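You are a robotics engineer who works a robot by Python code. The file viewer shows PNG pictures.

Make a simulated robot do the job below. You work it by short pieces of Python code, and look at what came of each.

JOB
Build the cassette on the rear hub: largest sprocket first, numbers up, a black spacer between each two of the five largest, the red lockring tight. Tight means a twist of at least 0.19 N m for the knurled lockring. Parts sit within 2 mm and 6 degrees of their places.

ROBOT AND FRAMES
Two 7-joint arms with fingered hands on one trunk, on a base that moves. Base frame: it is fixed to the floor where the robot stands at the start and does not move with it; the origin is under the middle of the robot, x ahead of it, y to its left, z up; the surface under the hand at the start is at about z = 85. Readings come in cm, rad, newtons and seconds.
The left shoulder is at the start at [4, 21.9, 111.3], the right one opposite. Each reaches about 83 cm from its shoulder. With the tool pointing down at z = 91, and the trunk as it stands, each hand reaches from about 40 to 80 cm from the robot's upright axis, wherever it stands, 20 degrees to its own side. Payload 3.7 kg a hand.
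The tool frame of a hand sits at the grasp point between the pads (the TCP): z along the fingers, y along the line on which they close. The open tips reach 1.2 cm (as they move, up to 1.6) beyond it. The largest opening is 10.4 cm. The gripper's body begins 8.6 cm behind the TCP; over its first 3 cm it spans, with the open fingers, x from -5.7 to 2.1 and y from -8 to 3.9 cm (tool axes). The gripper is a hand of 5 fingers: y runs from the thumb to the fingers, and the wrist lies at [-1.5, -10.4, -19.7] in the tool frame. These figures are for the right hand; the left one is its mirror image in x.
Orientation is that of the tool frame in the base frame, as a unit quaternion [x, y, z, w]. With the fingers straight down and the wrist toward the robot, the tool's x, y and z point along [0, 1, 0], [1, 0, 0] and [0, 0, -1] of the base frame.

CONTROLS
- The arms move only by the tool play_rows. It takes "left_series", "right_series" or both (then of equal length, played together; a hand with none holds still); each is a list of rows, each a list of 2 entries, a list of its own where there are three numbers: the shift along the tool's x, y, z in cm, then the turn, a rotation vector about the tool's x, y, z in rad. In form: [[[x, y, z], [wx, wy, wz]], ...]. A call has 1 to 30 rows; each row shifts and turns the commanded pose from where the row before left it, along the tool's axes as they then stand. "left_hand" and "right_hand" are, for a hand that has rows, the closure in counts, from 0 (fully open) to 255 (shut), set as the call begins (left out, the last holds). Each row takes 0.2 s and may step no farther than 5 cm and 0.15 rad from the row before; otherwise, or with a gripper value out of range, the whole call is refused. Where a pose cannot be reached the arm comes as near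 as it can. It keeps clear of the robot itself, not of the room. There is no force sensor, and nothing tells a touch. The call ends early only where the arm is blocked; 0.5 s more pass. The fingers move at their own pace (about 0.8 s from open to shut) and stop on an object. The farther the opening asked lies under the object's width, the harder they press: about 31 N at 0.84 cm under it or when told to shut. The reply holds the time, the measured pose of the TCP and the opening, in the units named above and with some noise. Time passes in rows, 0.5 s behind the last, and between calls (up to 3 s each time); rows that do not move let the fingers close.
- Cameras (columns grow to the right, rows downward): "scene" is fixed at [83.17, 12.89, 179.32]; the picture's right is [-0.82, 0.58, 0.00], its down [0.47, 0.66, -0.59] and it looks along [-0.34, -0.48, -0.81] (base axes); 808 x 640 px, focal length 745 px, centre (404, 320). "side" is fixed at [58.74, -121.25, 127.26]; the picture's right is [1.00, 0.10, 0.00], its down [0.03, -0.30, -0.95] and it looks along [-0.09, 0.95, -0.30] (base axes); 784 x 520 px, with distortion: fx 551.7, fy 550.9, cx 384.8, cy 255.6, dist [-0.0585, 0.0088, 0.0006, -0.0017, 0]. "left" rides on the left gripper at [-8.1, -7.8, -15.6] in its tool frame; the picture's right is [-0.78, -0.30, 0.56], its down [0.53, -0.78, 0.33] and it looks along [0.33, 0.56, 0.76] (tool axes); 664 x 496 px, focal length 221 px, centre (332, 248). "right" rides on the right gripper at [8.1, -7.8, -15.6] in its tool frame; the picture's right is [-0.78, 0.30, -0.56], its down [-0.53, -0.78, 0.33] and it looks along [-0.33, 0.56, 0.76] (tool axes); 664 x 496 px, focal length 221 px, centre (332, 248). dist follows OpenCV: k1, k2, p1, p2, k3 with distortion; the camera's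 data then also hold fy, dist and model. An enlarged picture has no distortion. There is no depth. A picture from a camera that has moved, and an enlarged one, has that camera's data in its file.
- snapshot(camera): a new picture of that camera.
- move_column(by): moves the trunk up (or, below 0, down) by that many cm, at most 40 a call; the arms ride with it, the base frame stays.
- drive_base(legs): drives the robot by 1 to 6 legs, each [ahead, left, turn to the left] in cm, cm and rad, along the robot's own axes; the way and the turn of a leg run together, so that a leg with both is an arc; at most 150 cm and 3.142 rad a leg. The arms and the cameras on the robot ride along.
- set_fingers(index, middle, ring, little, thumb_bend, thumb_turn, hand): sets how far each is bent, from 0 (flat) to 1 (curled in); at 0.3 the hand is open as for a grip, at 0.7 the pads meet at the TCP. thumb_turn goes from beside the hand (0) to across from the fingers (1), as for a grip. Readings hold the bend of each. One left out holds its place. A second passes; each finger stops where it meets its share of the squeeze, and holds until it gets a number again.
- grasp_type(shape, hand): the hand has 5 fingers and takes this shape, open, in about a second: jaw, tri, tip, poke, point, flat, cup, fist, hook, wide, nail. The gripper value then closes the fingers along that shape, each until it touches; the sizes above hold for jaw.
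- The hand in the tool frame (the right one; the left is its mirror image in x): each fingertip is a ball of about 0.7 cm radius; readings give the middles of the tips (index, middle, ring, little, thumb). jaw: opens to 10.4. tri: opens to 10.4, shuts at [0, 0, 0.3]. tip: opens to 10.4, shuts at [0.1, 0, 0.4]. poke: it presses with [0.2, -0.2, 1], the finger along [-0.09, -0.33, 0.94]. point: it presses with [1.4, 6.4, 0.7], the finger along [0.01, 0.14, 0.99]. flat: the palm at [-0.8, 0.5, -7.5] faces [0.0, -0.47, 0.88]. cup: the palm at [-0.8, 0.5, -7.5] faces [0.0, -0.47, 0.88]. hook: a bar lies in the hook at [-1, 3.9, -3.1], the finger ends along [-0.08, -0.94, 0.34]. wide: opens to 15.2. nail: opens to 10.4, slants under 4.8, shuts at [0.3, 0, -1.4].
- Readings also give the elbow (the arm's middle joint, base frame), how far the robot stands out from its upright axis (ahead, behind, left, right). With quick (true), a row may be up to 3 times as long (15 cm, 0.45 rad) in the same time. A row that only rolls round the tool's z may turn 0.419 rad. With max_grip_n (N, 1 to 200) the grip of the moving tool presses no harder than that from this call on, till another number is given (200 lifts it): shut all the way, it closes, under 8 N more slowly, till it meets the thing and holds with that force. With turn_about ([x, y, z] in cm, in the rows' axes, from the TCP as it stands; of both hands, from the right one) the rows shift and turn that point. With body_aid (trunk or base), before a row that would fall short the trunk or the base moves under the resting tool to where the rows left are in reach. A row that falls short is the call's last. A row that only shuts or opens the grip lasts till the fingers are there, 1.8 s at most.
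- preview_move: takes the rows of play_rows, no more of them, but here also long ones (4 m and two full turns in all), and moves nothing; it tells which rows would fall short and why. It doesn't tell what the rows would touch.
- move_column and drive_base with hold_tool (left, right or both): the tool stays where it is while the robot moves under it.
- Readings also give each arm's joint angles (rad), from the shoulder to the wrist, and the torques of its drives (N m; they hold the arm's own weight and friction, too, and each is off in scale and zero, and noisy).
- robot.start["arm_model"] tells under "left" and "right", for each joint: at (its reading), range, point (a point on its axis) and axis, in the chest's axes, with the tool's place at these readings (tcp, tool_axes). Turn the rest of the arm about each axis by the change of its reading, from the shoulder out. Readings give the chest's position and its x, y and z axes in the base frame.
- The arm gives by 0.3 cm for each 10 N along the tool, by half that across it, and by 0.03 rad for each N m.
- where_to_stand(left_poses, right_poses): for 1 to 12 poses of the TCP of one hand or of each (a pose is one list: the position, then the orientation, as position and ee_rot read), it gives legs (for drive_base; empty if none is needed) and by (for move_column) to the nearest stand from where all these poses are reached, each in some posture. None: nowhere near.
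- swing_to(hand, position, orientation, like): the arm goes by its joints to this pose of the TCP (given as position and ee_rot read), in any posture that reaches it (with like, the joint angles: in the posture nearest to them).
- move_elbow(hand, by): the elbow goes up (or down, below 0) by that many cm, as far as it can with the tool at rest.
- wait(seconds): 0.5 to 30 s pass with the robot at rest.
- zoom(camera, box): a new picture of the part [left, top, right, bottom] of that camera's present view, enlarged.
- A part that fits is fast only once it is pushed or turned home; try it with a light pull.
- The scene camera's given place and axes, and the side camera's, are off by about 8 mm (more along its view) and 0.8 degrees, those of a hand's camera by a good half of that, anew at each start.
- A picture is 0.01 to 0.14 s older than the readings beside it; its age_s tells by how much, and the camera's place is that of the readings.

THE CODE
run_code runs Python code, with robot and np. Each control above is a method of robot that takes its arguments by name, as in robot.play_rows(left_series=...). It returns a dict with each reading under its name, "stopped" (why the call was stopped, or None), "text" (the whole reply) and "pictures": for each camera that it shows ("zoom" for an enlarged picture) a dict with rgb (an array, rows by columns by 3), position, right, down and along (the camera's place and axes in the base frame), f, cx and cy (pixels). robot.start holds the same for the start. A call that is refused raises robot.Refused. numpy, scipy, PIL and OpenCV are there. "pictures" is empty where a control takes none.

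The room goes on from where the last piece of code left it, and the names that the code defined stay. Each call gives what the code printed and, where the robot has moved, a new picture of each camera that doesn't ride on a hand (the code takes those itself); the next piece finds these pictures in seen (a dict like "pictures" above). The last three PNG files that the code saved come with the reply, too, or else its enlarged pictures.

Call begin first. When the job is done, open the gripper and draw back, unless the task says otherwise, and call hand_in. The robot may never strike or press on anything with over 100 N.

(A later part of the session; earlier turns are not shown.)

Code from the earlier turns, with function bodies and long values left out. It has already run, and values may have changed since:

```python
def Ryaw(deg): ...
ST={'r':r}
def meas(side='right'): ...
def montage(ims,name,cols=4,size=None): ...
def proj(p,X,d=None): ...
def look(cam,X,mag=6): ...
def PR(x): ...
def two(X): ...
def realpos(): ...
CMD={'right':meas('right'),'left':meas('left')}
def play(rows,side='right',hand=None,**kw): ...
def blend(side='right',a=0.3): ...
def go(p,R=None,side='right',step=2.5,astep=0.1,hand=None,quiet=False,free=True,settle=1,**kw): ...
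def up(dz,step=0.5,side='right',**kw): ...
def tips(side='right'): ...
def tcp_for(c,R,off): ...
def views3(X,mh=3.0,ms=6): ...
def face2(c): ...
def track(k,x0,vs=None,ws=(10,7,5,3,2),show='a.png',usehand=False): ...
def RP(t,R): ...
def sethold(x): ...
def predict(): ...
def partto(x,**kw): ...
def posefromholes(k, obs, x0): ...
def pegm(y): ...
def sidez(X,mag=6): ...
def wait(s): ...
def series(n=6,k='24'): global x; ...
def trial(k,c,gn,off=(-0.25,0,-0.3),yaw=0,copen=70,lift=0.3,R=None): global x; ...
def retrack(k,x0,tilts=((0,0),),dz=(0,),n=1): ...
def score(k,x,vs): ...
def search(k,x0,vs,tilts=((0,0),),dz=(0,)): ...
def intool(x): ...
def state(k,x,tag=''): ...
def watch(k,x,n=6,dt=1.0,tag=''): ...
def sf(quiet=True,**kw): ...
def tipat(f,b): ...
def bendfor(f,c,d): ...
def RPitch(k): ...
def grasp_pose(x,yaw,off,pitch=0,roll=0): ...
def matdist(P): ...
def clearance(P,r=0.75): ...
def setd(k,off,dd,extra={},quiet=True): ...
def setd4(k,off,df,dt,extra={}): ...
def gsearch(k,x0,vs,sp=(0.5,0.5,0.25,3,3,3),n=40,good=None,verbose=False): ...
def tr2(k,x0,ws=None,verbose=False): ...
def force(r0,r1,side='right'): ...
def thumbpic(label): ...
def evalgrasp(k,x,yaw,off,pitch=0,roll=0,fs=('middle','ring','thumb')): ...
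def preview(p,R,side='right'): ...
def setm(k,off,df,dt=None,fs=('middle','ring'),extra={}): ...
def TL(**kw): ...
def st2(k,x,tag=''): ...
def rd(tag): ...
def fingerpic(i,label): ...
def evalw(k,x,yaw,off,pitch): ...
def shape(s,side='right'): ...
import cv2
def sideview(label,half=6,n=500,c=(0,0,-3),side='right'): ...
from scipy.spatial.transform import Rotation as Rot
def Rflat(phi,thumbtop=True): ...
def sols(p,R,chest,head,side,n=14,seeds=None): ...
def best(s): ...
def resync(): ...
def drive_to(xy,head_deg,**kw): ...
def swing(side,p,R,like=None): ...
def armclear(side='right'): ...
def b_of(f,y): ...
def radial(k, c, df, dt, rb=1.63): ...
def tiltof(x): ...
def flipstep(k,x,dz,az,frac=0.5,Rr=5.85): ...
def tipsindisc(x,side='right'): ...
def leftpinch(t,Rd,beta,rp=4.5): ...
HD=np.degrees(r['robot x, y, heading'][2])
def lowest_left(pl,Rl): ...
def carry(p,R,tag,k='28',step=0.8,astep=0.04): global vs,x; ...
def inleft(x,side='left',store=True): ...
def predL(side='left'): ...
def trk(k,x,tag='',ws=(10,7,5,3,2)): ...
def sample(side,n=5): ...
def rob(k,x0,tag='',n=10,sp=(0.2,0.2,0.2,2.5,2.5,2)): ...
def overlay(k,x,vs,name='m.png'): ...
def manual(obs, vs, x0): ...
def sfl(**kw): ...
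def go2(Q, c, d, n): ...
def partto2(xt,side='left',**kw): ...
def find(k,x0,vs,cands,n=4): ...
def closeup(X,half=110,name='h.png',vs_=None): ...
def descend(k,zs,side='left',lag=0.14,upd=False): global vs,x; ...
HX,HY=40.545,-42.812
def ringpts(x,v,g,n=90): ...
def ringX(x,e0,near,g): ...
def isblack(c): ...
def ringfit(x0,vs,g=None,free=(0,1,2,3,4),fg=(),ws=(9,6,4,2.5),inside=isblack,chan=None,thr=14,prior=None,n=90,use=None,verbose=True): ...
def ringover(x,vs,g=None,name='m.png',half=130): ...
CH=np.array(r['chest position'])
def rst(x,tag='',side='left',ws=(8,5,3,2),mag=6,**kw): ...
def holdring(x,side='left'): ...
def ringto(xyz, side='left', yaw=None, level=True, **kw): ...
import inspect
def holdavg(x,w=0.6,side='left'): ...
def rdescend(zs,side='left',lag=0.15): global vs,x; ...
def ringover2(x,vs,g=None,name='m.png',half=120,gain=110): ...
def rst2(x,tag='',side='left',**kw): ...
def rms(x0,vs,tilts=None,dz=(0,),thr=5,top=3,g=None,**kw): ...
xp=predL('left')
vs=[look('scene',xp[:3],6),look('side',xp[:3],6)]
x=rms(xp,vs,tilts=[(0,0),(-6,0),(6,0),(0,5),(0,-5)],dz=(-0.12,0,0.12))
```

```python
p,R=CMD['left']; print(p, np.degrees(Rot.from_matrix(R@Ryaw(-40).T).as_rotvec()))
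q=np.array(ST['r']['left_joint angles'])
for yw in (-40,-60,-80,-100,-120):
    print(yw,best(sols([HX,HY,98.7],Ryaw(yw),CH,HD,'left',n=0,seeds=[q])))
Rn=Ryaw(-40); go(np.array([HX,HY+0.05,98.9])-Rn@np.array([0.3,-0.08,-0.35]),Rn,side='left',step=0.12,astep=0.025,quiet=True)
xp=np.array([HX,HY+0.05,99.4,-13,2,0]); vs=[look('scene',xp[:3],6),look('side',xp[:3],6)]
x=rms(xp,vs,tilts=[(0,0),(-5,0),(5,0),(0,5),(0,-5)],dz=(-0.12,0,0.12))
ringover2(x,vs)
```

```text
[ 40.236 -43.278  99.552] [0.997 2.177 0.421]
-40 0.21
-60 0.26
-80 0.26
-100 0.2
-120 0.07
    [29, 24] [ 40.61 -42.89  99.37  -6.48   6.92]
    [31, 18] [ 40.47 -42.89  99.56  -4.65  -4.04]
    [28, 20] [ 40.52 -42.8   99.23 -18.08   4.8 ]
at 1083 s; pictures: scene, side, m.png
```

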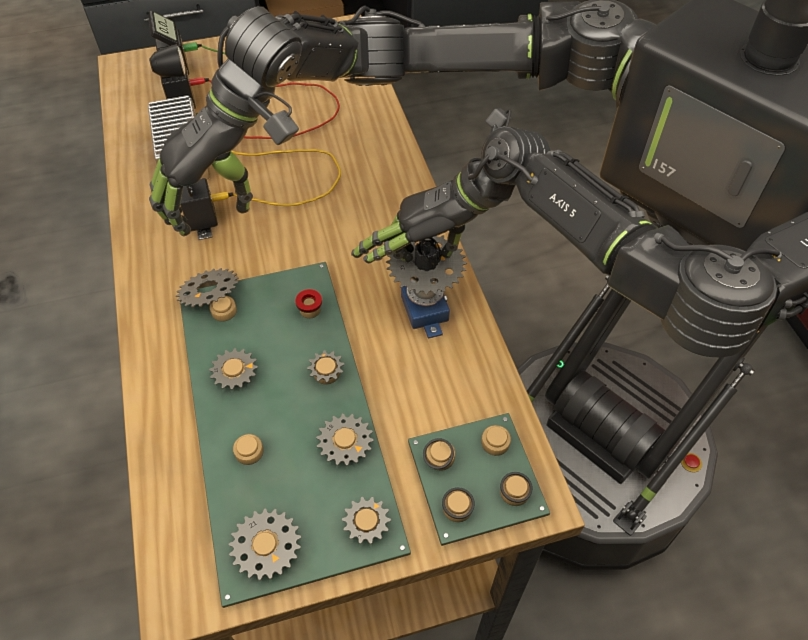

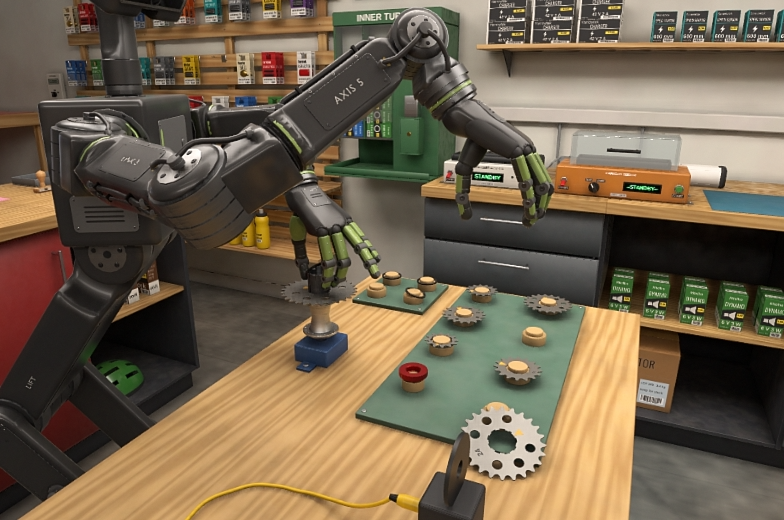

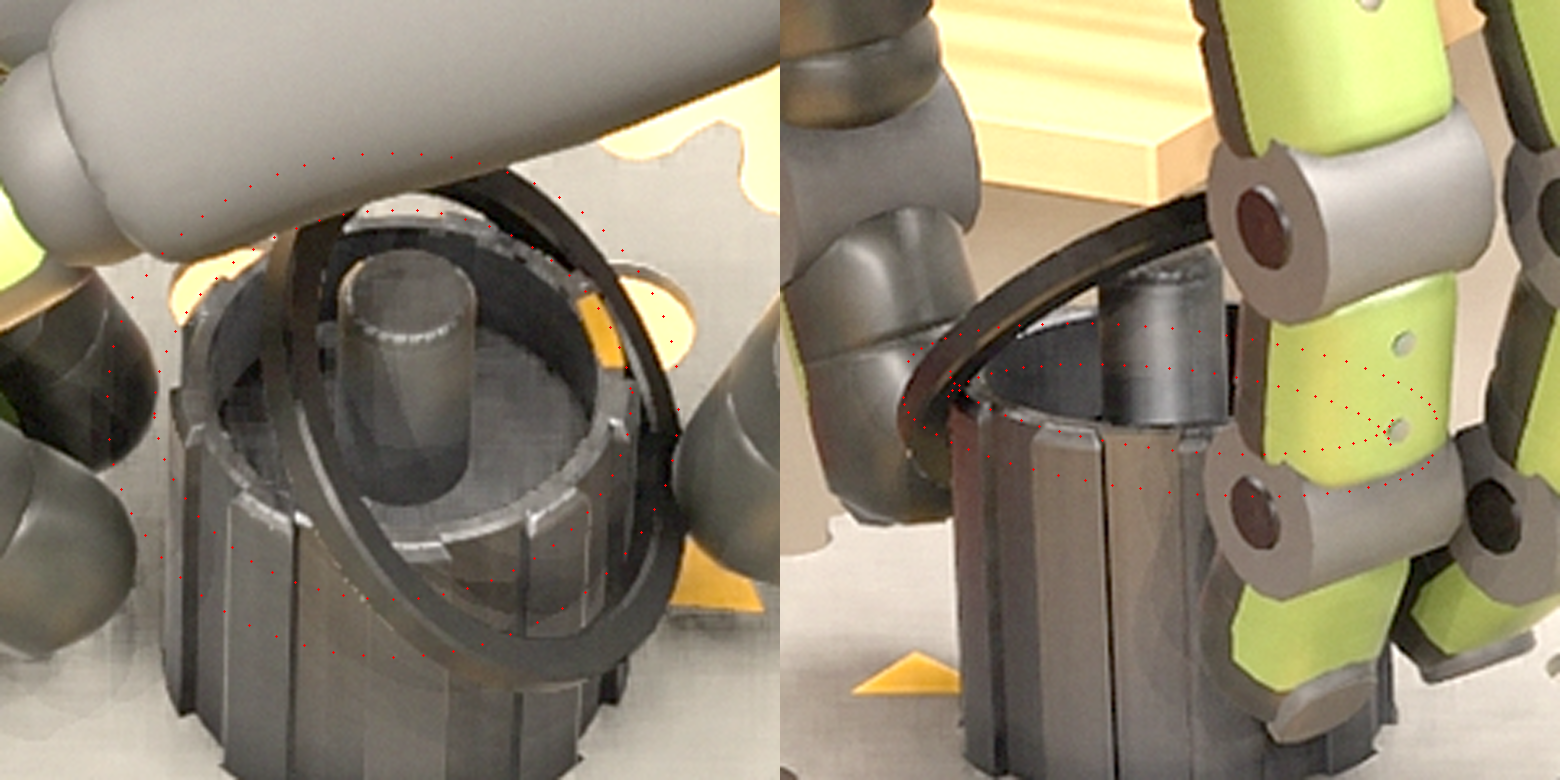

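```python
xp=np.array([HX-0.3,HY+0.35,99.85,-28,-24,0])
x=rms(xp,vs,tilts=[(0,0),(-6,0),(6,0),(0,6),(0,-6),(-6,-6),(6,6)],dz=(-0.2,0,0.2),prior=[.3,.3,.3,.02,.02])
ringover2(x,vs,half=140)
p,R=meas('left'); T=p+np.array(ST['r']['left_fingertips'])[[0,1,4]]@R.T
print(np.round(T-[HX,HY,99.56],2), np.round(np.hypot(T[:,0]-HX,T[:,1]-HY),2), np.round(np.degrees(np.arctan2(T[:,1]-HY,T[:,0]-HX))))
t,Rd=PR(x); n=Rd[:,2]; print('tilt',np.degrees(np.arccos(n[2])),'low az',np.degrees(np.arctan2(n[1],n[0])), t-[HX,HY,99.56])
print(ST['r']['left_bend'],ST['r']['left_fingertips'])
```

```text
[77, 23] [ 40.25 -42.2   99.62 -34.13 -28.71]
    [64, 17] [ 40.26 -42.23  99.63 -32.6  -27.98]
    [32, 36] [ 40.25 -42.26 100.07 -24.55 -33.45]
[[ 1.59 -2.25 -1.41]
 [ 2.74 -0.91 -1.47]
 [-1.91  1.92 -1.24]] [2.76 2.89 2.71] [-55. -18. 135.]
tilt 44.59968351505804 low az 130.0701645220397 [-0.295  0.609  0.056]
[0.56, 0.56, 0.02, 0.0, 0.53, 1.0] [[-0.61, 2.53, 0.38], [1.16, 2.55, 0.44], [3.17, 9.58, -2.14], [5.35, 7.67, -3.6], [0.34, -2.83, 0.23]]
at 1083 s; pictures: m.png
```

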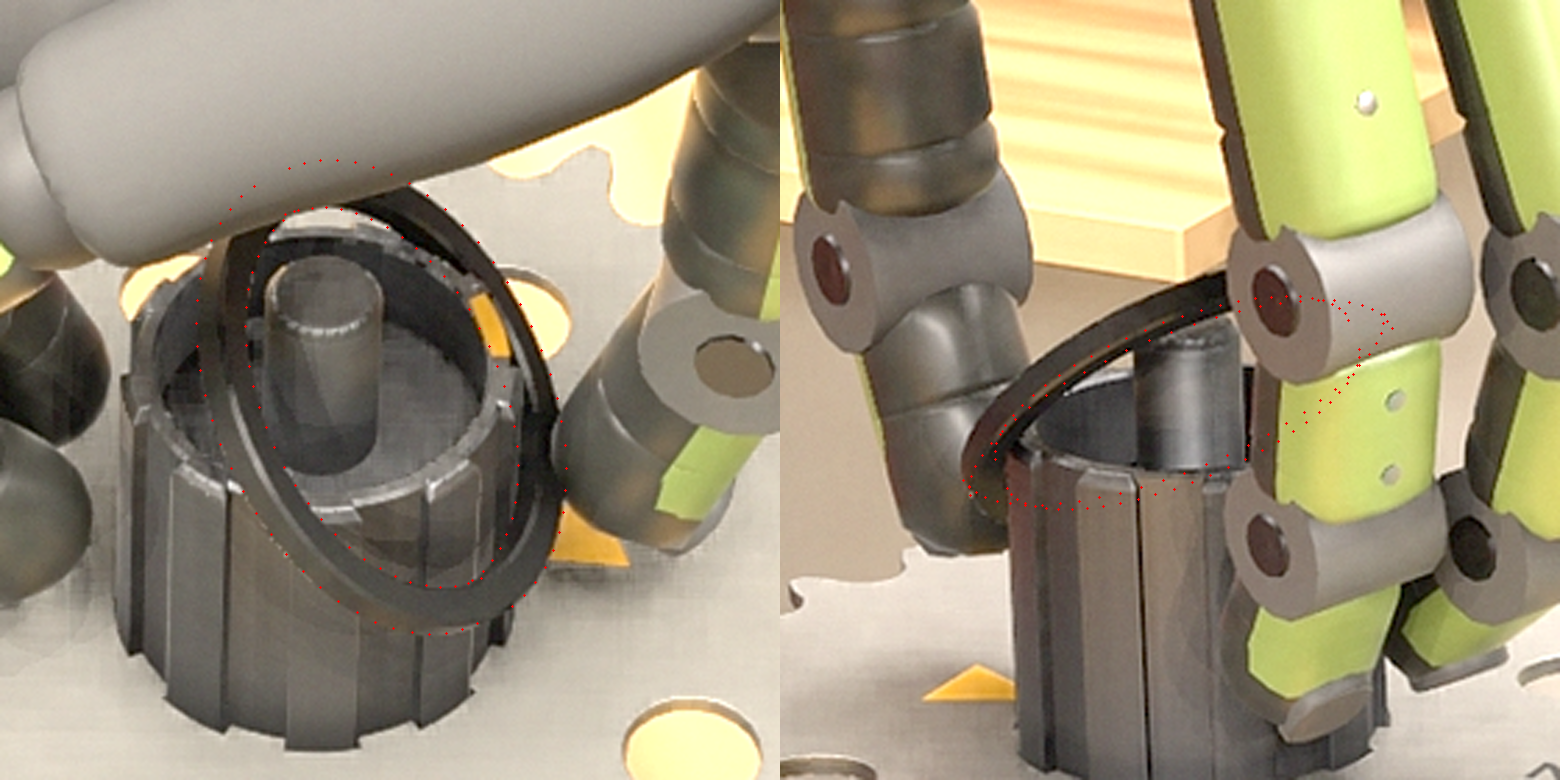

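```python
vl=look('left',[HX-0.8,HY+0.8,99.2],5)
vr=look('right',[HX,HY,99.5],6)
print(vl['rgb'].shape, proj(vr,np.array([HX,HY,99.5])))
def bright(im,gain=110): return (255*np.clip(im.astype(float)/gain,0,1)**0.7).astype(np.uint8)
im=bright(vl['rgb']).copy()
for t_ in T:
    u=proj(vl,t_)[0]; cv2.circle(im,(int(u[0]),int(u[1])),2,(255,0,0),-1)
montage([cv2.resize(im,None,fx=1.6,fy=1.6,interpolation=cv2.INTER_CUBIC)],'m.png',cols=1)
closeup([HX-1.2,HY+1.2,98.8],half=80,vs_=[dict(v,rgb=bright(v['rgb'])) for v in vs])
```

```text
(496, 664, 3) [[-432.258 1932.643]]
at 1083 s; pictures: m.png, h.png
```

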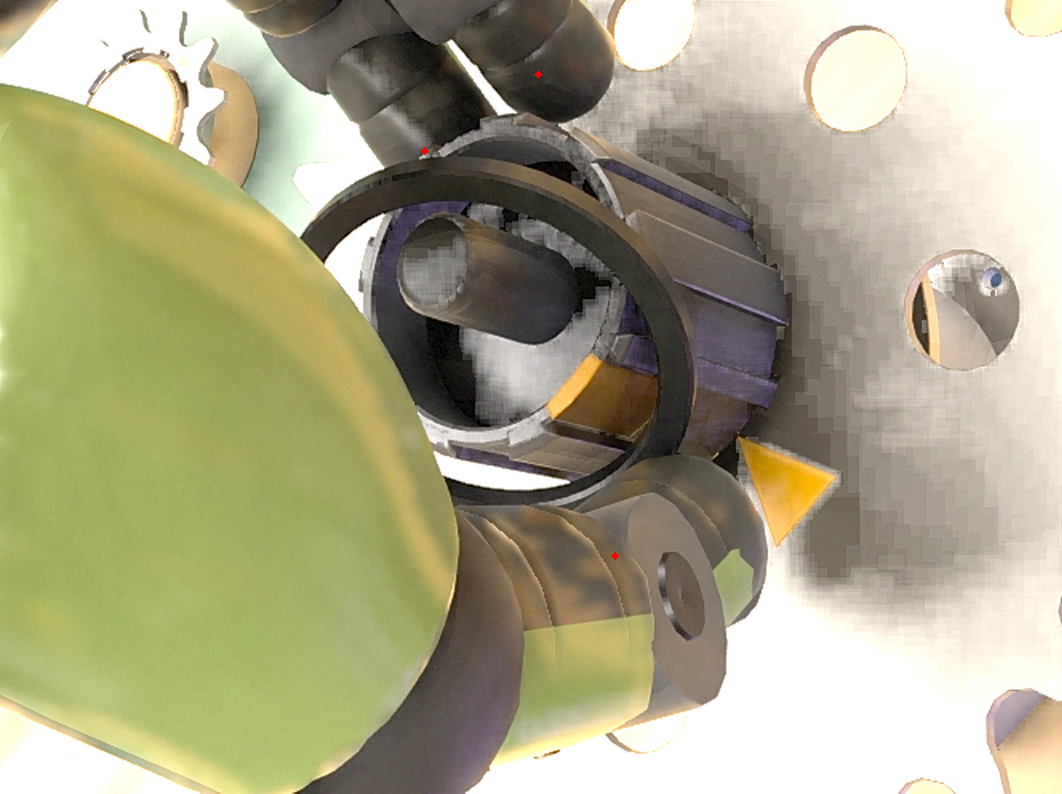

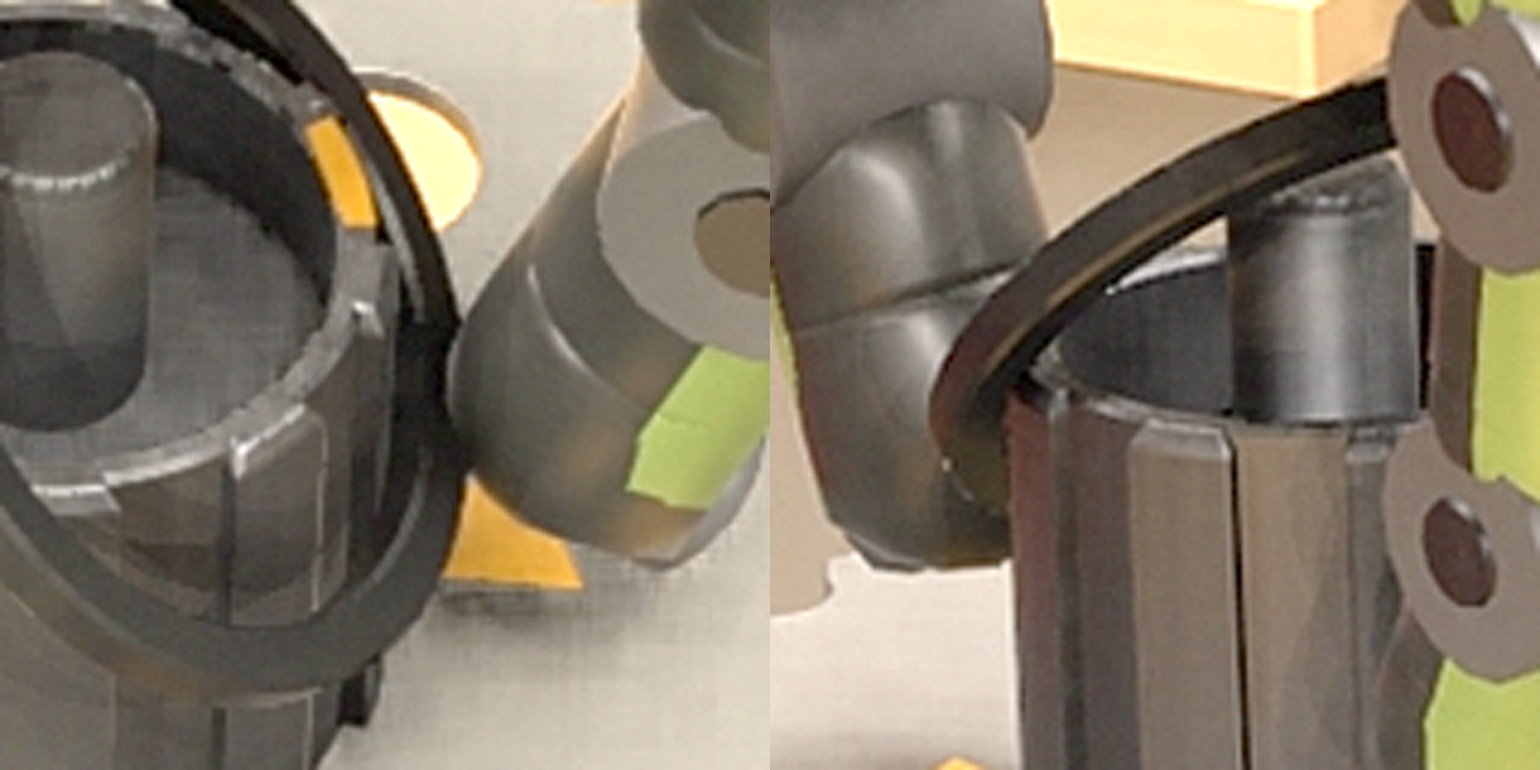

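```python
ray=vs[0]['position']-x[:3]; ray=np.array(ray)/np.linalg.norm(ray)
out=[]
for s in (0,0.1,0.2,0.3,0.4):
    for t_ in ((0,0),(3,3),(-3,-3),(3,-3),(-3,3)):
        xs=x.copy(); xs[:3]+=s*ray; xs[3:5]+=t_
        xx,g_,inl=ringfit(xs,vs,ws=(5,4,3,2),thr=7,verbose=False,prior=[.3,.3,.3,.02,.02]); out.append((sum(inl),inl,xx))
out.sort(key=lambda t:-t[0])
for o in out[:5]: print(o[1],np.round(o[2][:5],2))
x=out[0][2]
ringover2(x,vs,half=140)
t,Rd=PR(x); n=Rd[:,2]; print('tilt',np.degrees(np.arccos(n[2])),'low az',np.degrees(np.arctan2(n[1],n[0])), t-[HX,HY,99.56])
a=np.linspace(0,2*np.pi,360); E=np.c_[np.cos(a),np.sin(a),0*a]
for nm,rr,hh in (('out top',2.09,0),('out bot',2.09,-.245)):
    X=t+(E*rr+[0,0,hh])@Rd.T; d=np.linalg.norm(X-T[2],axis=1); j=d.argmin(); print(nm,d[j],np.round(X[j]-T[2],2))
X=t+(E*1.75+[0,0,-.245])@Rd.T; rr=np.hypot(X[:,0]-HX,X[:,1]-HY); 
for j in range(0,360,15): print(int(np.degrees(np.arctan2(X[j,1]-HY,X[j,0]-HX))),round(rr[j],2),round(X[j,2]-99.56,2),end=' | ')
```

```text
[69, 25] [ 40.26 -42.18  99.65 -34.25 -29.01]
[68, 25] [ 40.26 -42.18  99.65 -34.25 -29.01]
[68, 24] [ 40.27 -42.18  99.65 -34.17 -29.03]
[67, 25] [ 40.26 -42.19  99.64 -34.23 -29.01]
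[68, 24] [ 40.27 -42.18  99.65 -34.12 -28.95]
tilt 44.8791155038098 low az 130.2625927024164 [-0.281  0.63   0.087]
out top 0.5916440382436017 [ 0.4  -0.42 -0.12]
out bot 0.8075957682735138 [ 0.52 -0.55 -0.3 ]
28 1.56 0.71 | 38 1.78 0.44 | 48 1.93 0.13 | 57 2.03 -0.19 | 66 2.05 -0.51 | 76 2.02 -0.79 | 87 1.95 -1.03 | 100 1.86 -1.21 | 114 1.78 -1.3 | 129 1.72 -1.32 | 144 1.7 -1.25 | 158 1.71 -1.1 | 172 1.72 -0.88 | -175 1.72 -0.6 | -164 1.68 -0.29 | -153 1.59 0.03 | -141 1.45 0.34 | -129 1.25 0.63 | -112 1.03 0.87 | -89 0.83 1.04 | -57 0.74 1.13 | -23 0.83 1.14 | 0 1.05 1.07 | 17 1.32 0.92 |
at 1083 s; pictures: m.png
```

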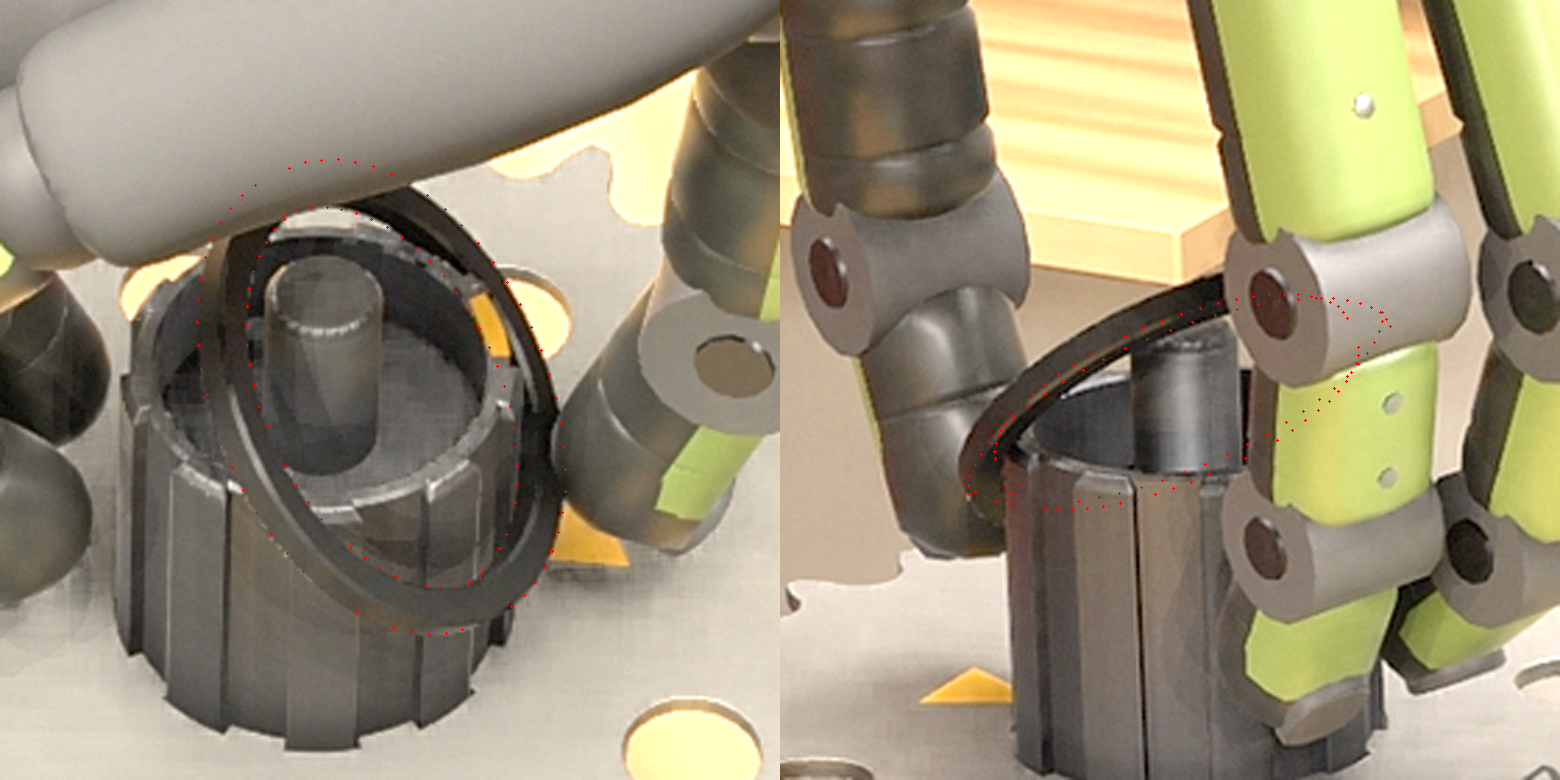

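```python
vs=[look('scene',[HX,HY,99.6],6),look('side',[HX,HY,99.6],6)]
out=[]
for s in (0,0.2,0.4):
    for t_ in ((0,0),(5,5),(-5,-5),(5,-5),(-5,5)):
        xs=x.copy(); xs[:3]+=s*ray; xs[3:5]+=t_
        xx,g_,inl=ringfit(xs,vs,ws=(7,5,3,2),thr=7,verbose=False,prior=[.3,.3,.3,.02,.02]); out.append((sum(inl),inl,xx))
out.sort(key=lambda t:-t[0])
for o in out[:5]: print(o[1],np.round(o[2][:5],2))
x=out[0][2]
ringover2(x,vs,half=140)
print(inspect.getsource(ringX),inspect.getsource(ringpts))
```

```text
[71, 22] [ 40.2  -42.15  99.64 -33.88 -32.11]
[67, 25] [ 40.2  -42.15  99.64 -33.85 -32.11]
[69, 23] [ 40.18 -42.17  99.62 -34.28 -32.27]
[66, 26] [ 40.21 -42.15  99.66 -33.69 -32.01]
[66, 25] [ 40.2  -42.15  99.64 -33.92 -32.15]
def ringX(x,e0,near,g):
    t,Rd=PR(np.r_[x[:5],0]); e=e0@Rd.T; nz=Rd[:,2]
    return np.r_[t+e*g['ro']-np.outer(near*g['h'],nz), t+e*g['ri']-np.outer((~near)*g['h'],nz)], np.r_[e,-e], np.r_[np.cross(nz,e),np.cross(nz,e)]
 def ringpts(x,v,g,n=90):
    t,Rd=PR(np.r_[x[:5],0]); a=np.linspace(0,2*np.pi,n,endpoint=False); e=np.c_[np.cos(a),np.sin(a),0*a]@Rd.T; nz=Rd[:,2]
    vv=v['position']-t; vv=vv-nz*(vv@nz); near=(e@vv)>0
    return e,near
at 1083 s; pictures: m.png
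```

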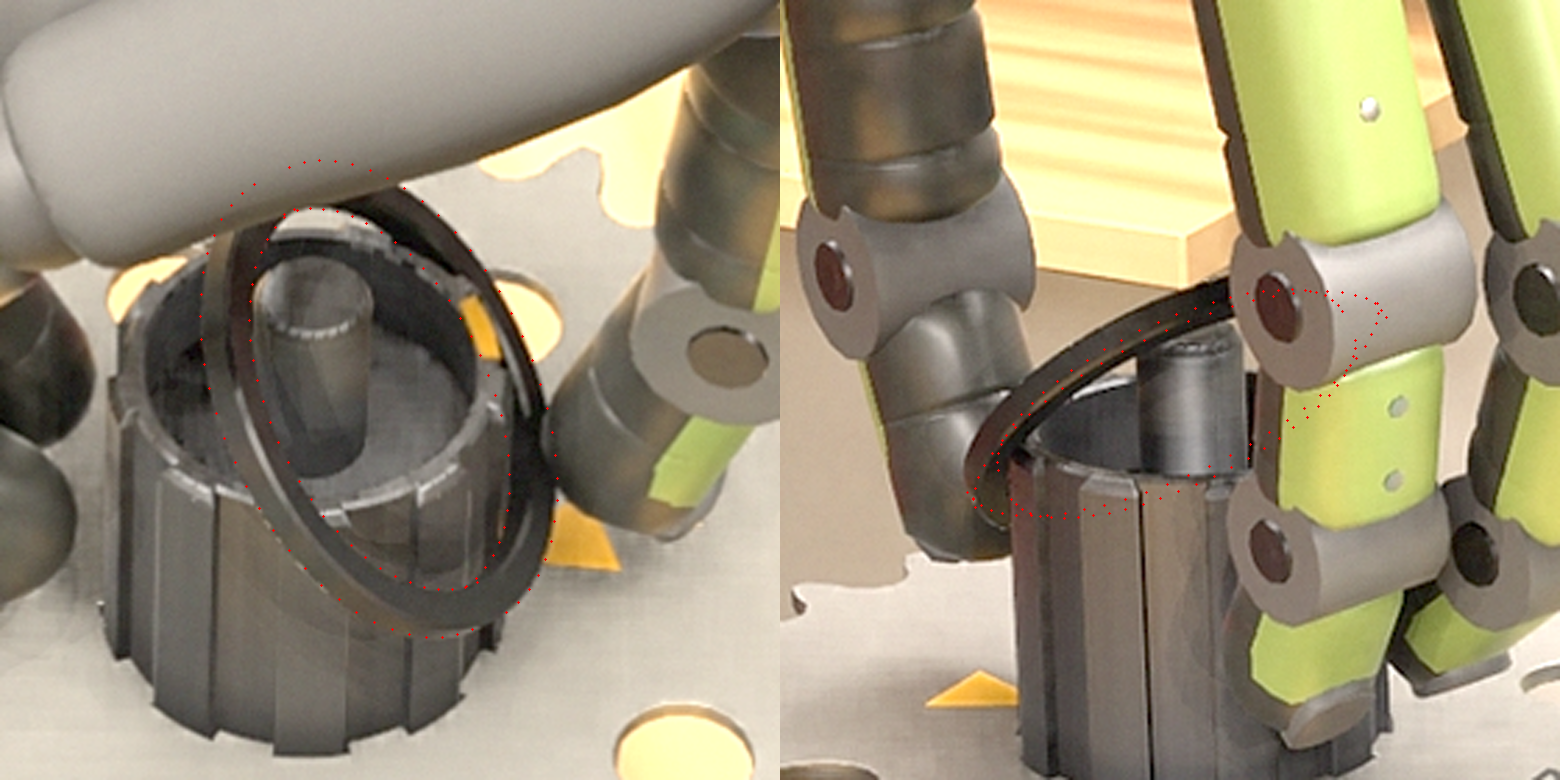

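```python
def ringpts(x,v,g,n=90):
    t,Rd=PR(np.r_[x[:5],0]); a=np.linspace(0,2*np.pi,n,endpoint=False); e=np.c_[np.cos(a),np.sin(a),0*a]@Rd.T; nz=Rd[:,2]
    vv=v['position']-t; s=vv@nz; vv=vv-nz*s; near=(e@vv)>0
    return e,(near if s>0 else ~near)
x=rms(x,vs,tilts=[(0,0),(3,3),(-3,-3)],dz=(0,0.1),prior=[.3,.3,.3,.02,.02],thr=7)
ringover2(x,vs,half=140)
def ringgeo(x,side='left',full=True):
    p,R=meas(side); T=p+np.array(ST['r'][side+'_fingertips'])[[0,1,4]]@R.T
    t,Rd=PR(x); n=Rd[:,2]; print('  tilt %.1f low az %.0f'%(np.degrees(np.arccos(n[2])),np.degrees(np.arctan2(n[1],n[0]))), np.round(t-[HX,HY,99.56],2),' tips r',np.round(np.hypot(T[:,0]-HX,T[:,1]-HY),2),'az',np.round(np.degrees(np.arctan2(T[:,1]-HY,T[:,0]-HX))),'z',np.round(T[:,2]-99.56,2))
    a=np.linspace(0,2*np.pi,360); E=np.c_[np.cos(a),np.sin(a),0*a]
    if full:
        for nm,rr,hh in (('out top',2.09,0),('out bot',2.09,-.245)):
            X=t+(E*rr+[0,0,hh])@Rd.T; d=np.linalg.norm(X-T[2],axis=1); j=d.argmin(); print('  ',nm,round(d[j],2),np.round(X[j]-T[2],2),end='')
        print()
ringgeo(x)
```

```text
[69, 54] [ 40.21 -42.12  99.67 -34.76 -32.2 ]
    [68, 55] [ 40.21 -42.13  99.67 -34.82 -32.21]
    [69, 53] [ 40.21 -42.13  99.67 -34.8  -32.2 ]
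  tilt 47.4 low az 133 [-0.33  0.69  0.11]  tips r [2.76 2.89 2.71] az [-55. -18. 135.] z [-1.41 -1.47 -1.24]
   out top 0.6 [ 0.42 -0.39 -0.17]   out bot 0.82 [ 0.54 -0.52 -0.34]
at 1083 s; pictures: m.png
```

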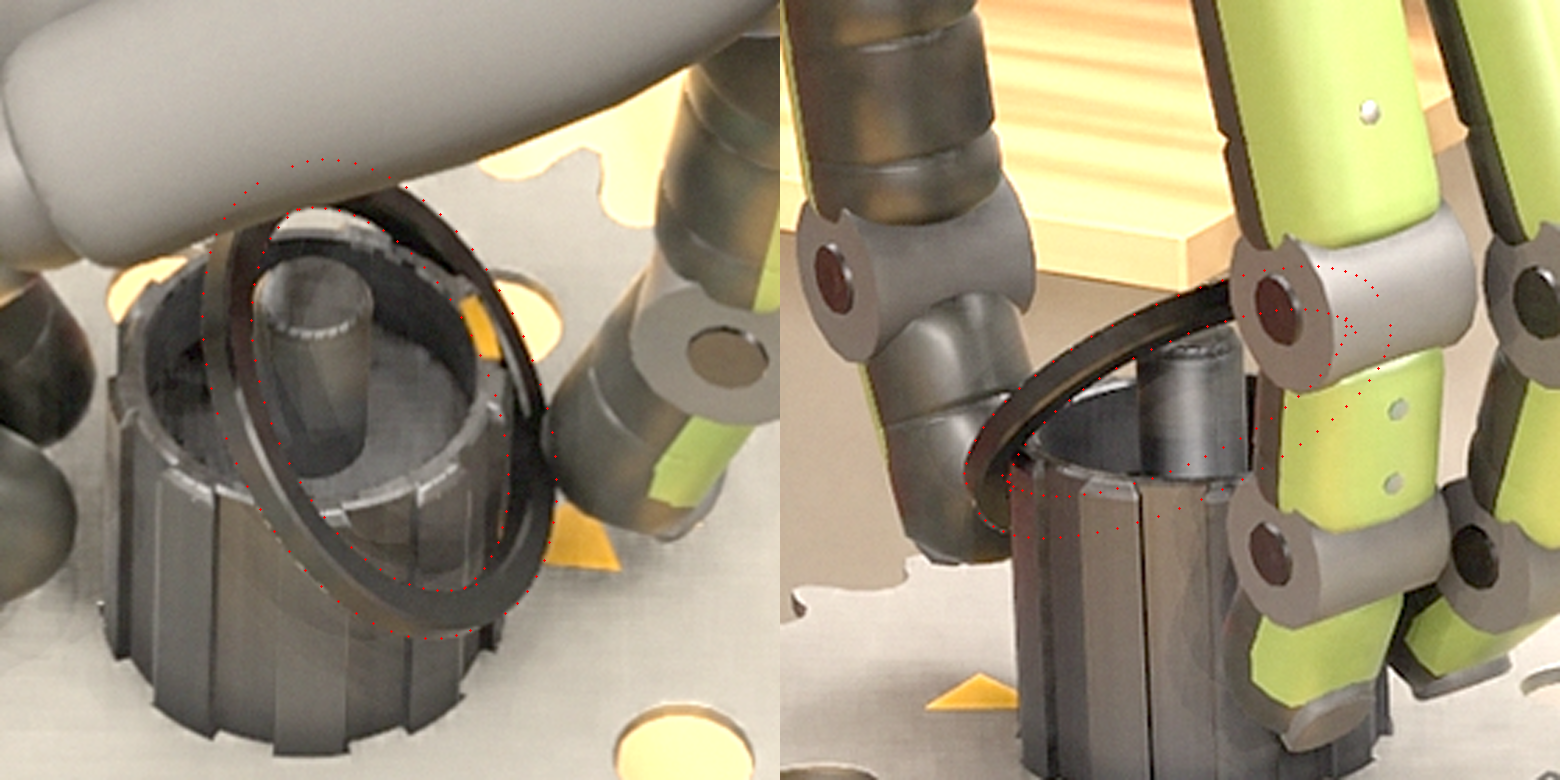

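```python
p,R=CMD['left']; Tt=np.array(ST['r']['left_fingertips'][4]); Pc=p+R@Tt+np.array([0.44,-0.41,-0.17])
axp=np.array([-0.707,-0.707,0]); q=np.array(ST['r']['left_joint angles'])
for d in (10,20,30):
    Q=Rot.from_rotvec(axp*np.radians(d)).as_matrix(); print(d,best(sols(Pc+Q@(p-Pc),Q@R,CH,HD,'left',n=0,seeds=[q])))
def pivot(Pc,ax,deg,shift=(0,0,0),side='left',astep=0.015):
    p,R=CMD[side]; Q=Rot.from_rotvec(np.array(ax)*np.radians(deg)).as_matrix()
    go(Pc+np.array(shift)+Q@(p-Pc),Q@R,side=side,step=0.1,astep=astep,quiet=True); return Pc+np.array(shift)
def rlook(x,tilts=[(0,0),(6,6),(-6,-6)],dz=(0,),**kw):
    vs=[look('scene',[HX,HY,99.6],6),look('side',[HX,HY,99.6],6)]
    x=rms(x,vs,tilts=tilts,dz=dz,prior=[.3,.3,.3,.02,.02],thr=6,top=1,**kw); ringgeo(x); return x,vs
Pc=pivot(Pc,axp,5,(0,0,0.03))
x,vs=rlook(x); print(ST['r']['left_fingertips'][4],ST['r']['left_bend'])
ringover2(x,vs,half=140)
```

```text
10 0.27
20 0.33
30 0.38
    [40, 17] [ 40.15 -42.13  99.46 -34.35 -29.49]
  tilt 45.3 low az 131 [-0.4   0.68 -0.1 ]  tips r [2.6  2.61 2.72] az [-60. -21. 139.] z [-0.92 -0.98 -1.17]
   out top 0.61 [ 0.33 -0.36 -0.36]   out bot 0.85 [ 0.44 -0.5  -0.54]
[0.33, -2.63, 0.2] [0.56, 0.56, 0.02, 0.0, 0.53, 1.0]
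at 1085 s; pictures: scene, side, m.png
```

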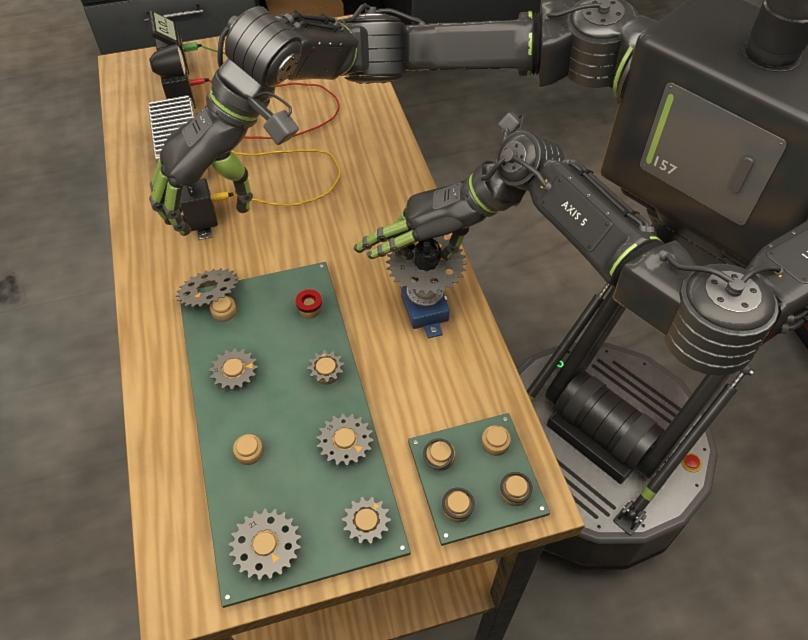

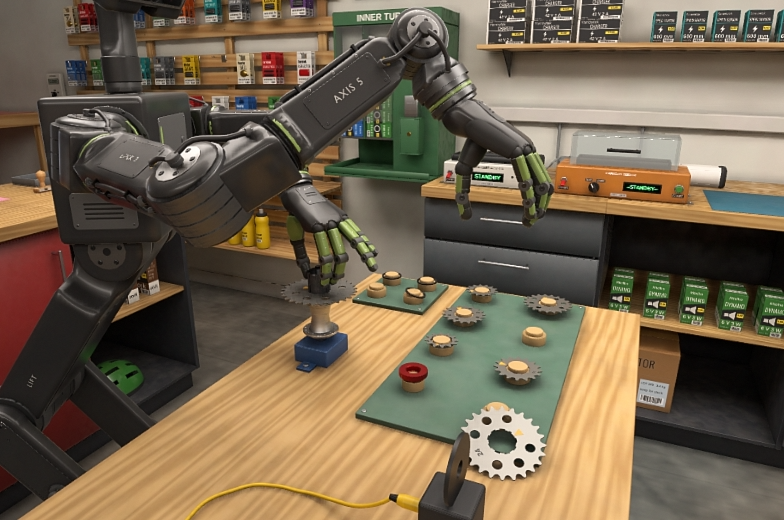

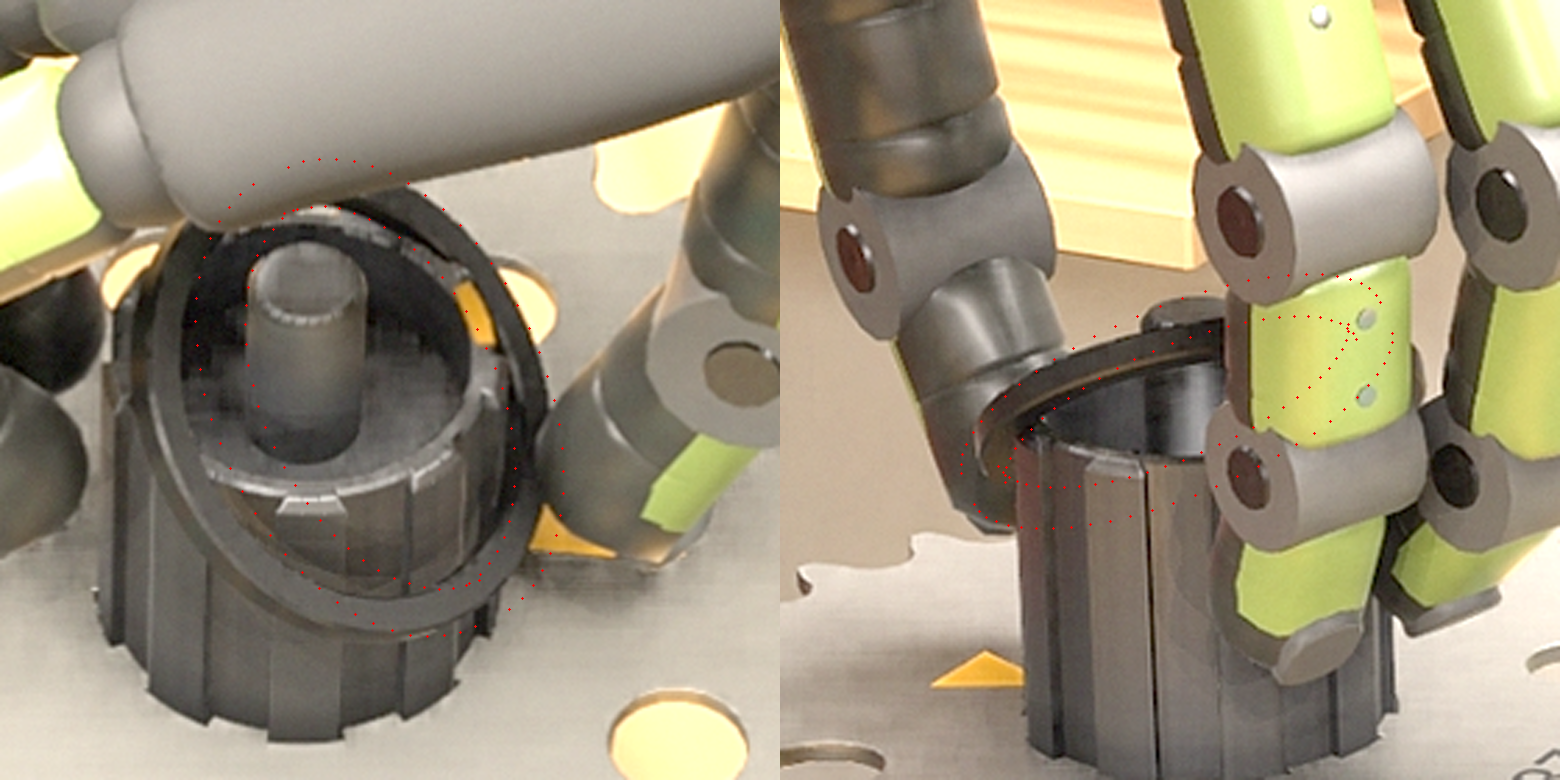

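```python
def cocked_starts(ths=(14,20,26,32,38,45),azs=range(60,170,20)):
    S=[]
    for th in ths:
        for az in azs:
            c=np.cos(np.radians(th)); s=np.sin(np.radians(th)); a=1.72-1.75*c+0.245*s; z=99.56-0.18+0.245*c
            S.append([HX+a*np.cos(np.radians(az)),HY+a*np.sin(np.radians(az)),z,-th*np.sin(np.radians(az)),th*np.cos(np.radians(az)),0])
    return S
def rbest(S,vs,top=2,thr=6):
    out=[]
    for xs in S:
        xx,g_,inl=ringfit(xs,vs,ws=(8,5,3),thr=thr,verbose=False,prior=[.3,.3,.3,.02,.02],n=60); out.append((sum(inl),inl,xx))
    out.sort(key=lambda t:-t[0]); o2=[]
    for o in out[:4]:
        xx,g_,inl=ringfit(o[2],vs,ws=(4,3,2),thr=thr,verbose=False,prior=[.3,.3,.3,.02,.02]); o2.append((sum(inl),inl,xx))
    o2.sort(key=lambda t:-t[0])
    for o in o2[:top]: print('   ',o[1],np.round(o[2][:5],2))
    return o2[0][2]
import time; t0=time.time()
vs=[look('scene',[HX,HY,99.6],6),look('side',[HX,HY,99.6],6)]
x=rbest(cocked_starts((26,32,38),(90,110,130)),vs); ringgeo(x); print(time.time()-t0)
ringover2(x,vs,half=140)
```

```text
[56, 35] [ 40.46 -42.28  99.5  -35.01 -16.35]
    [41, 32] [ 40.67 -42.21  99.51 -37.67  -6.32]
  tilt 38.6 low az 115 [-0.09  0.53 -0.06]  tips r [2.6  2.61 2.72] az [-60. -21. 139.] z [-0.92 -0.98 -1.17]
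   out top 0.59 [ 0.44 -0.39 -0.03]   out bot 0.77 [ 0.5  -0.53 -0.22]
5.589134216308594
at 1085 s; pictures: m.png
```

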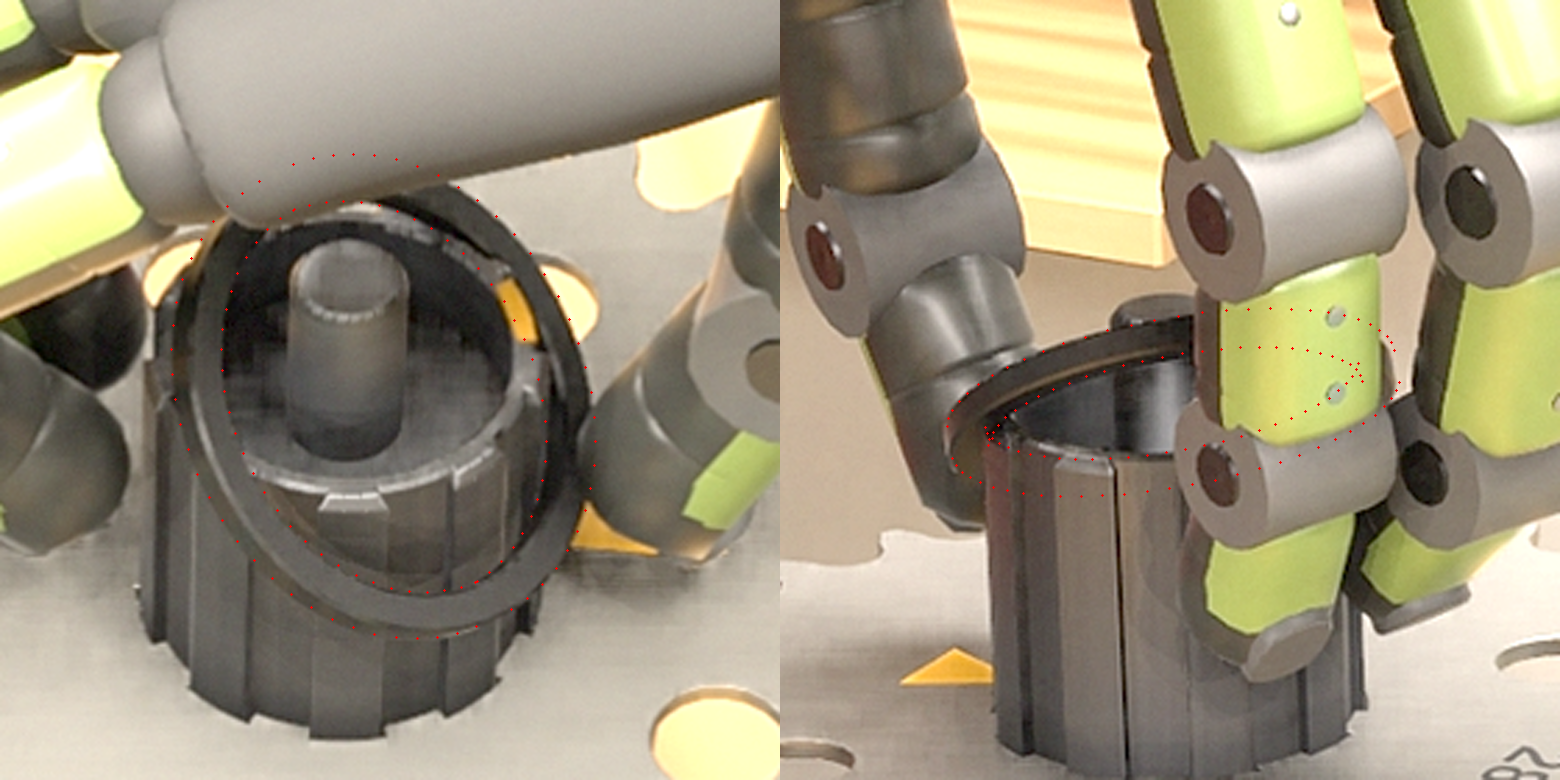

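```python
def err(side='left'):
    p,R=meas(side); p0,R0_=CMD[side]; print('   err',np.round(p-p0,2),np.round(np.degrees(Rot.from_matrix(R@R0_.T).as_rotvec()),2),np.array(ST['r'][side+'_fingertips'])[[0,1,4]].tolist())
err()
def rlook(x):
    vs=[look('scene',[HX,HY,99.6],6),look('side',[HX,HY,99.6],6)]
    n=PR(x)[1][:,2]; th=np.degrees(np.arccos(n[2])); az=np.degrees(np.arctan2(n[1],n[0]))
    x=rbest([x]+cocked_starts((max(th-14,5),max(th-7,8),th),(az-18,az,az+18)),vs,top=1); ringgeo(x); return x,vs
Pc=pivot(Pc,axp,6,(0,0,0.1)); err()
x,vs=rlook(x)
ringover2(x,vs,half=140)
```

```text
err [-0.12  0.02  0.03] [ 0.28 -0.08 -0.03] [[-0.61, 2.53, 0.38], [1.16, 2.55, 0.44], [0.33, -2.63, 0.2]]
   err [-0.04 -0.04  0.02] [-0.14 -0.07 -0.16] [[-0.61, 2.53, 0.38], [1.16, 2.55, 0.44], [0.52, -2.65, 0.14]]
    [41, 30] [ 40.57 -42.33  99.56 -30.44 -10.42]
  tilt 32.2 low az 109 [0.03 0.48 0.  ]  tips r [2.62 2.64 2.68] az [-61. -21. 135.] z [-0.31 -0.39 -1.08]
   out top 0.54 [ 0.41 -0.33  0.14]   out bot 0.64 [ 0.45 -0.46 -0.07]
at 1088 s; pictures: scene, side, m.png
```

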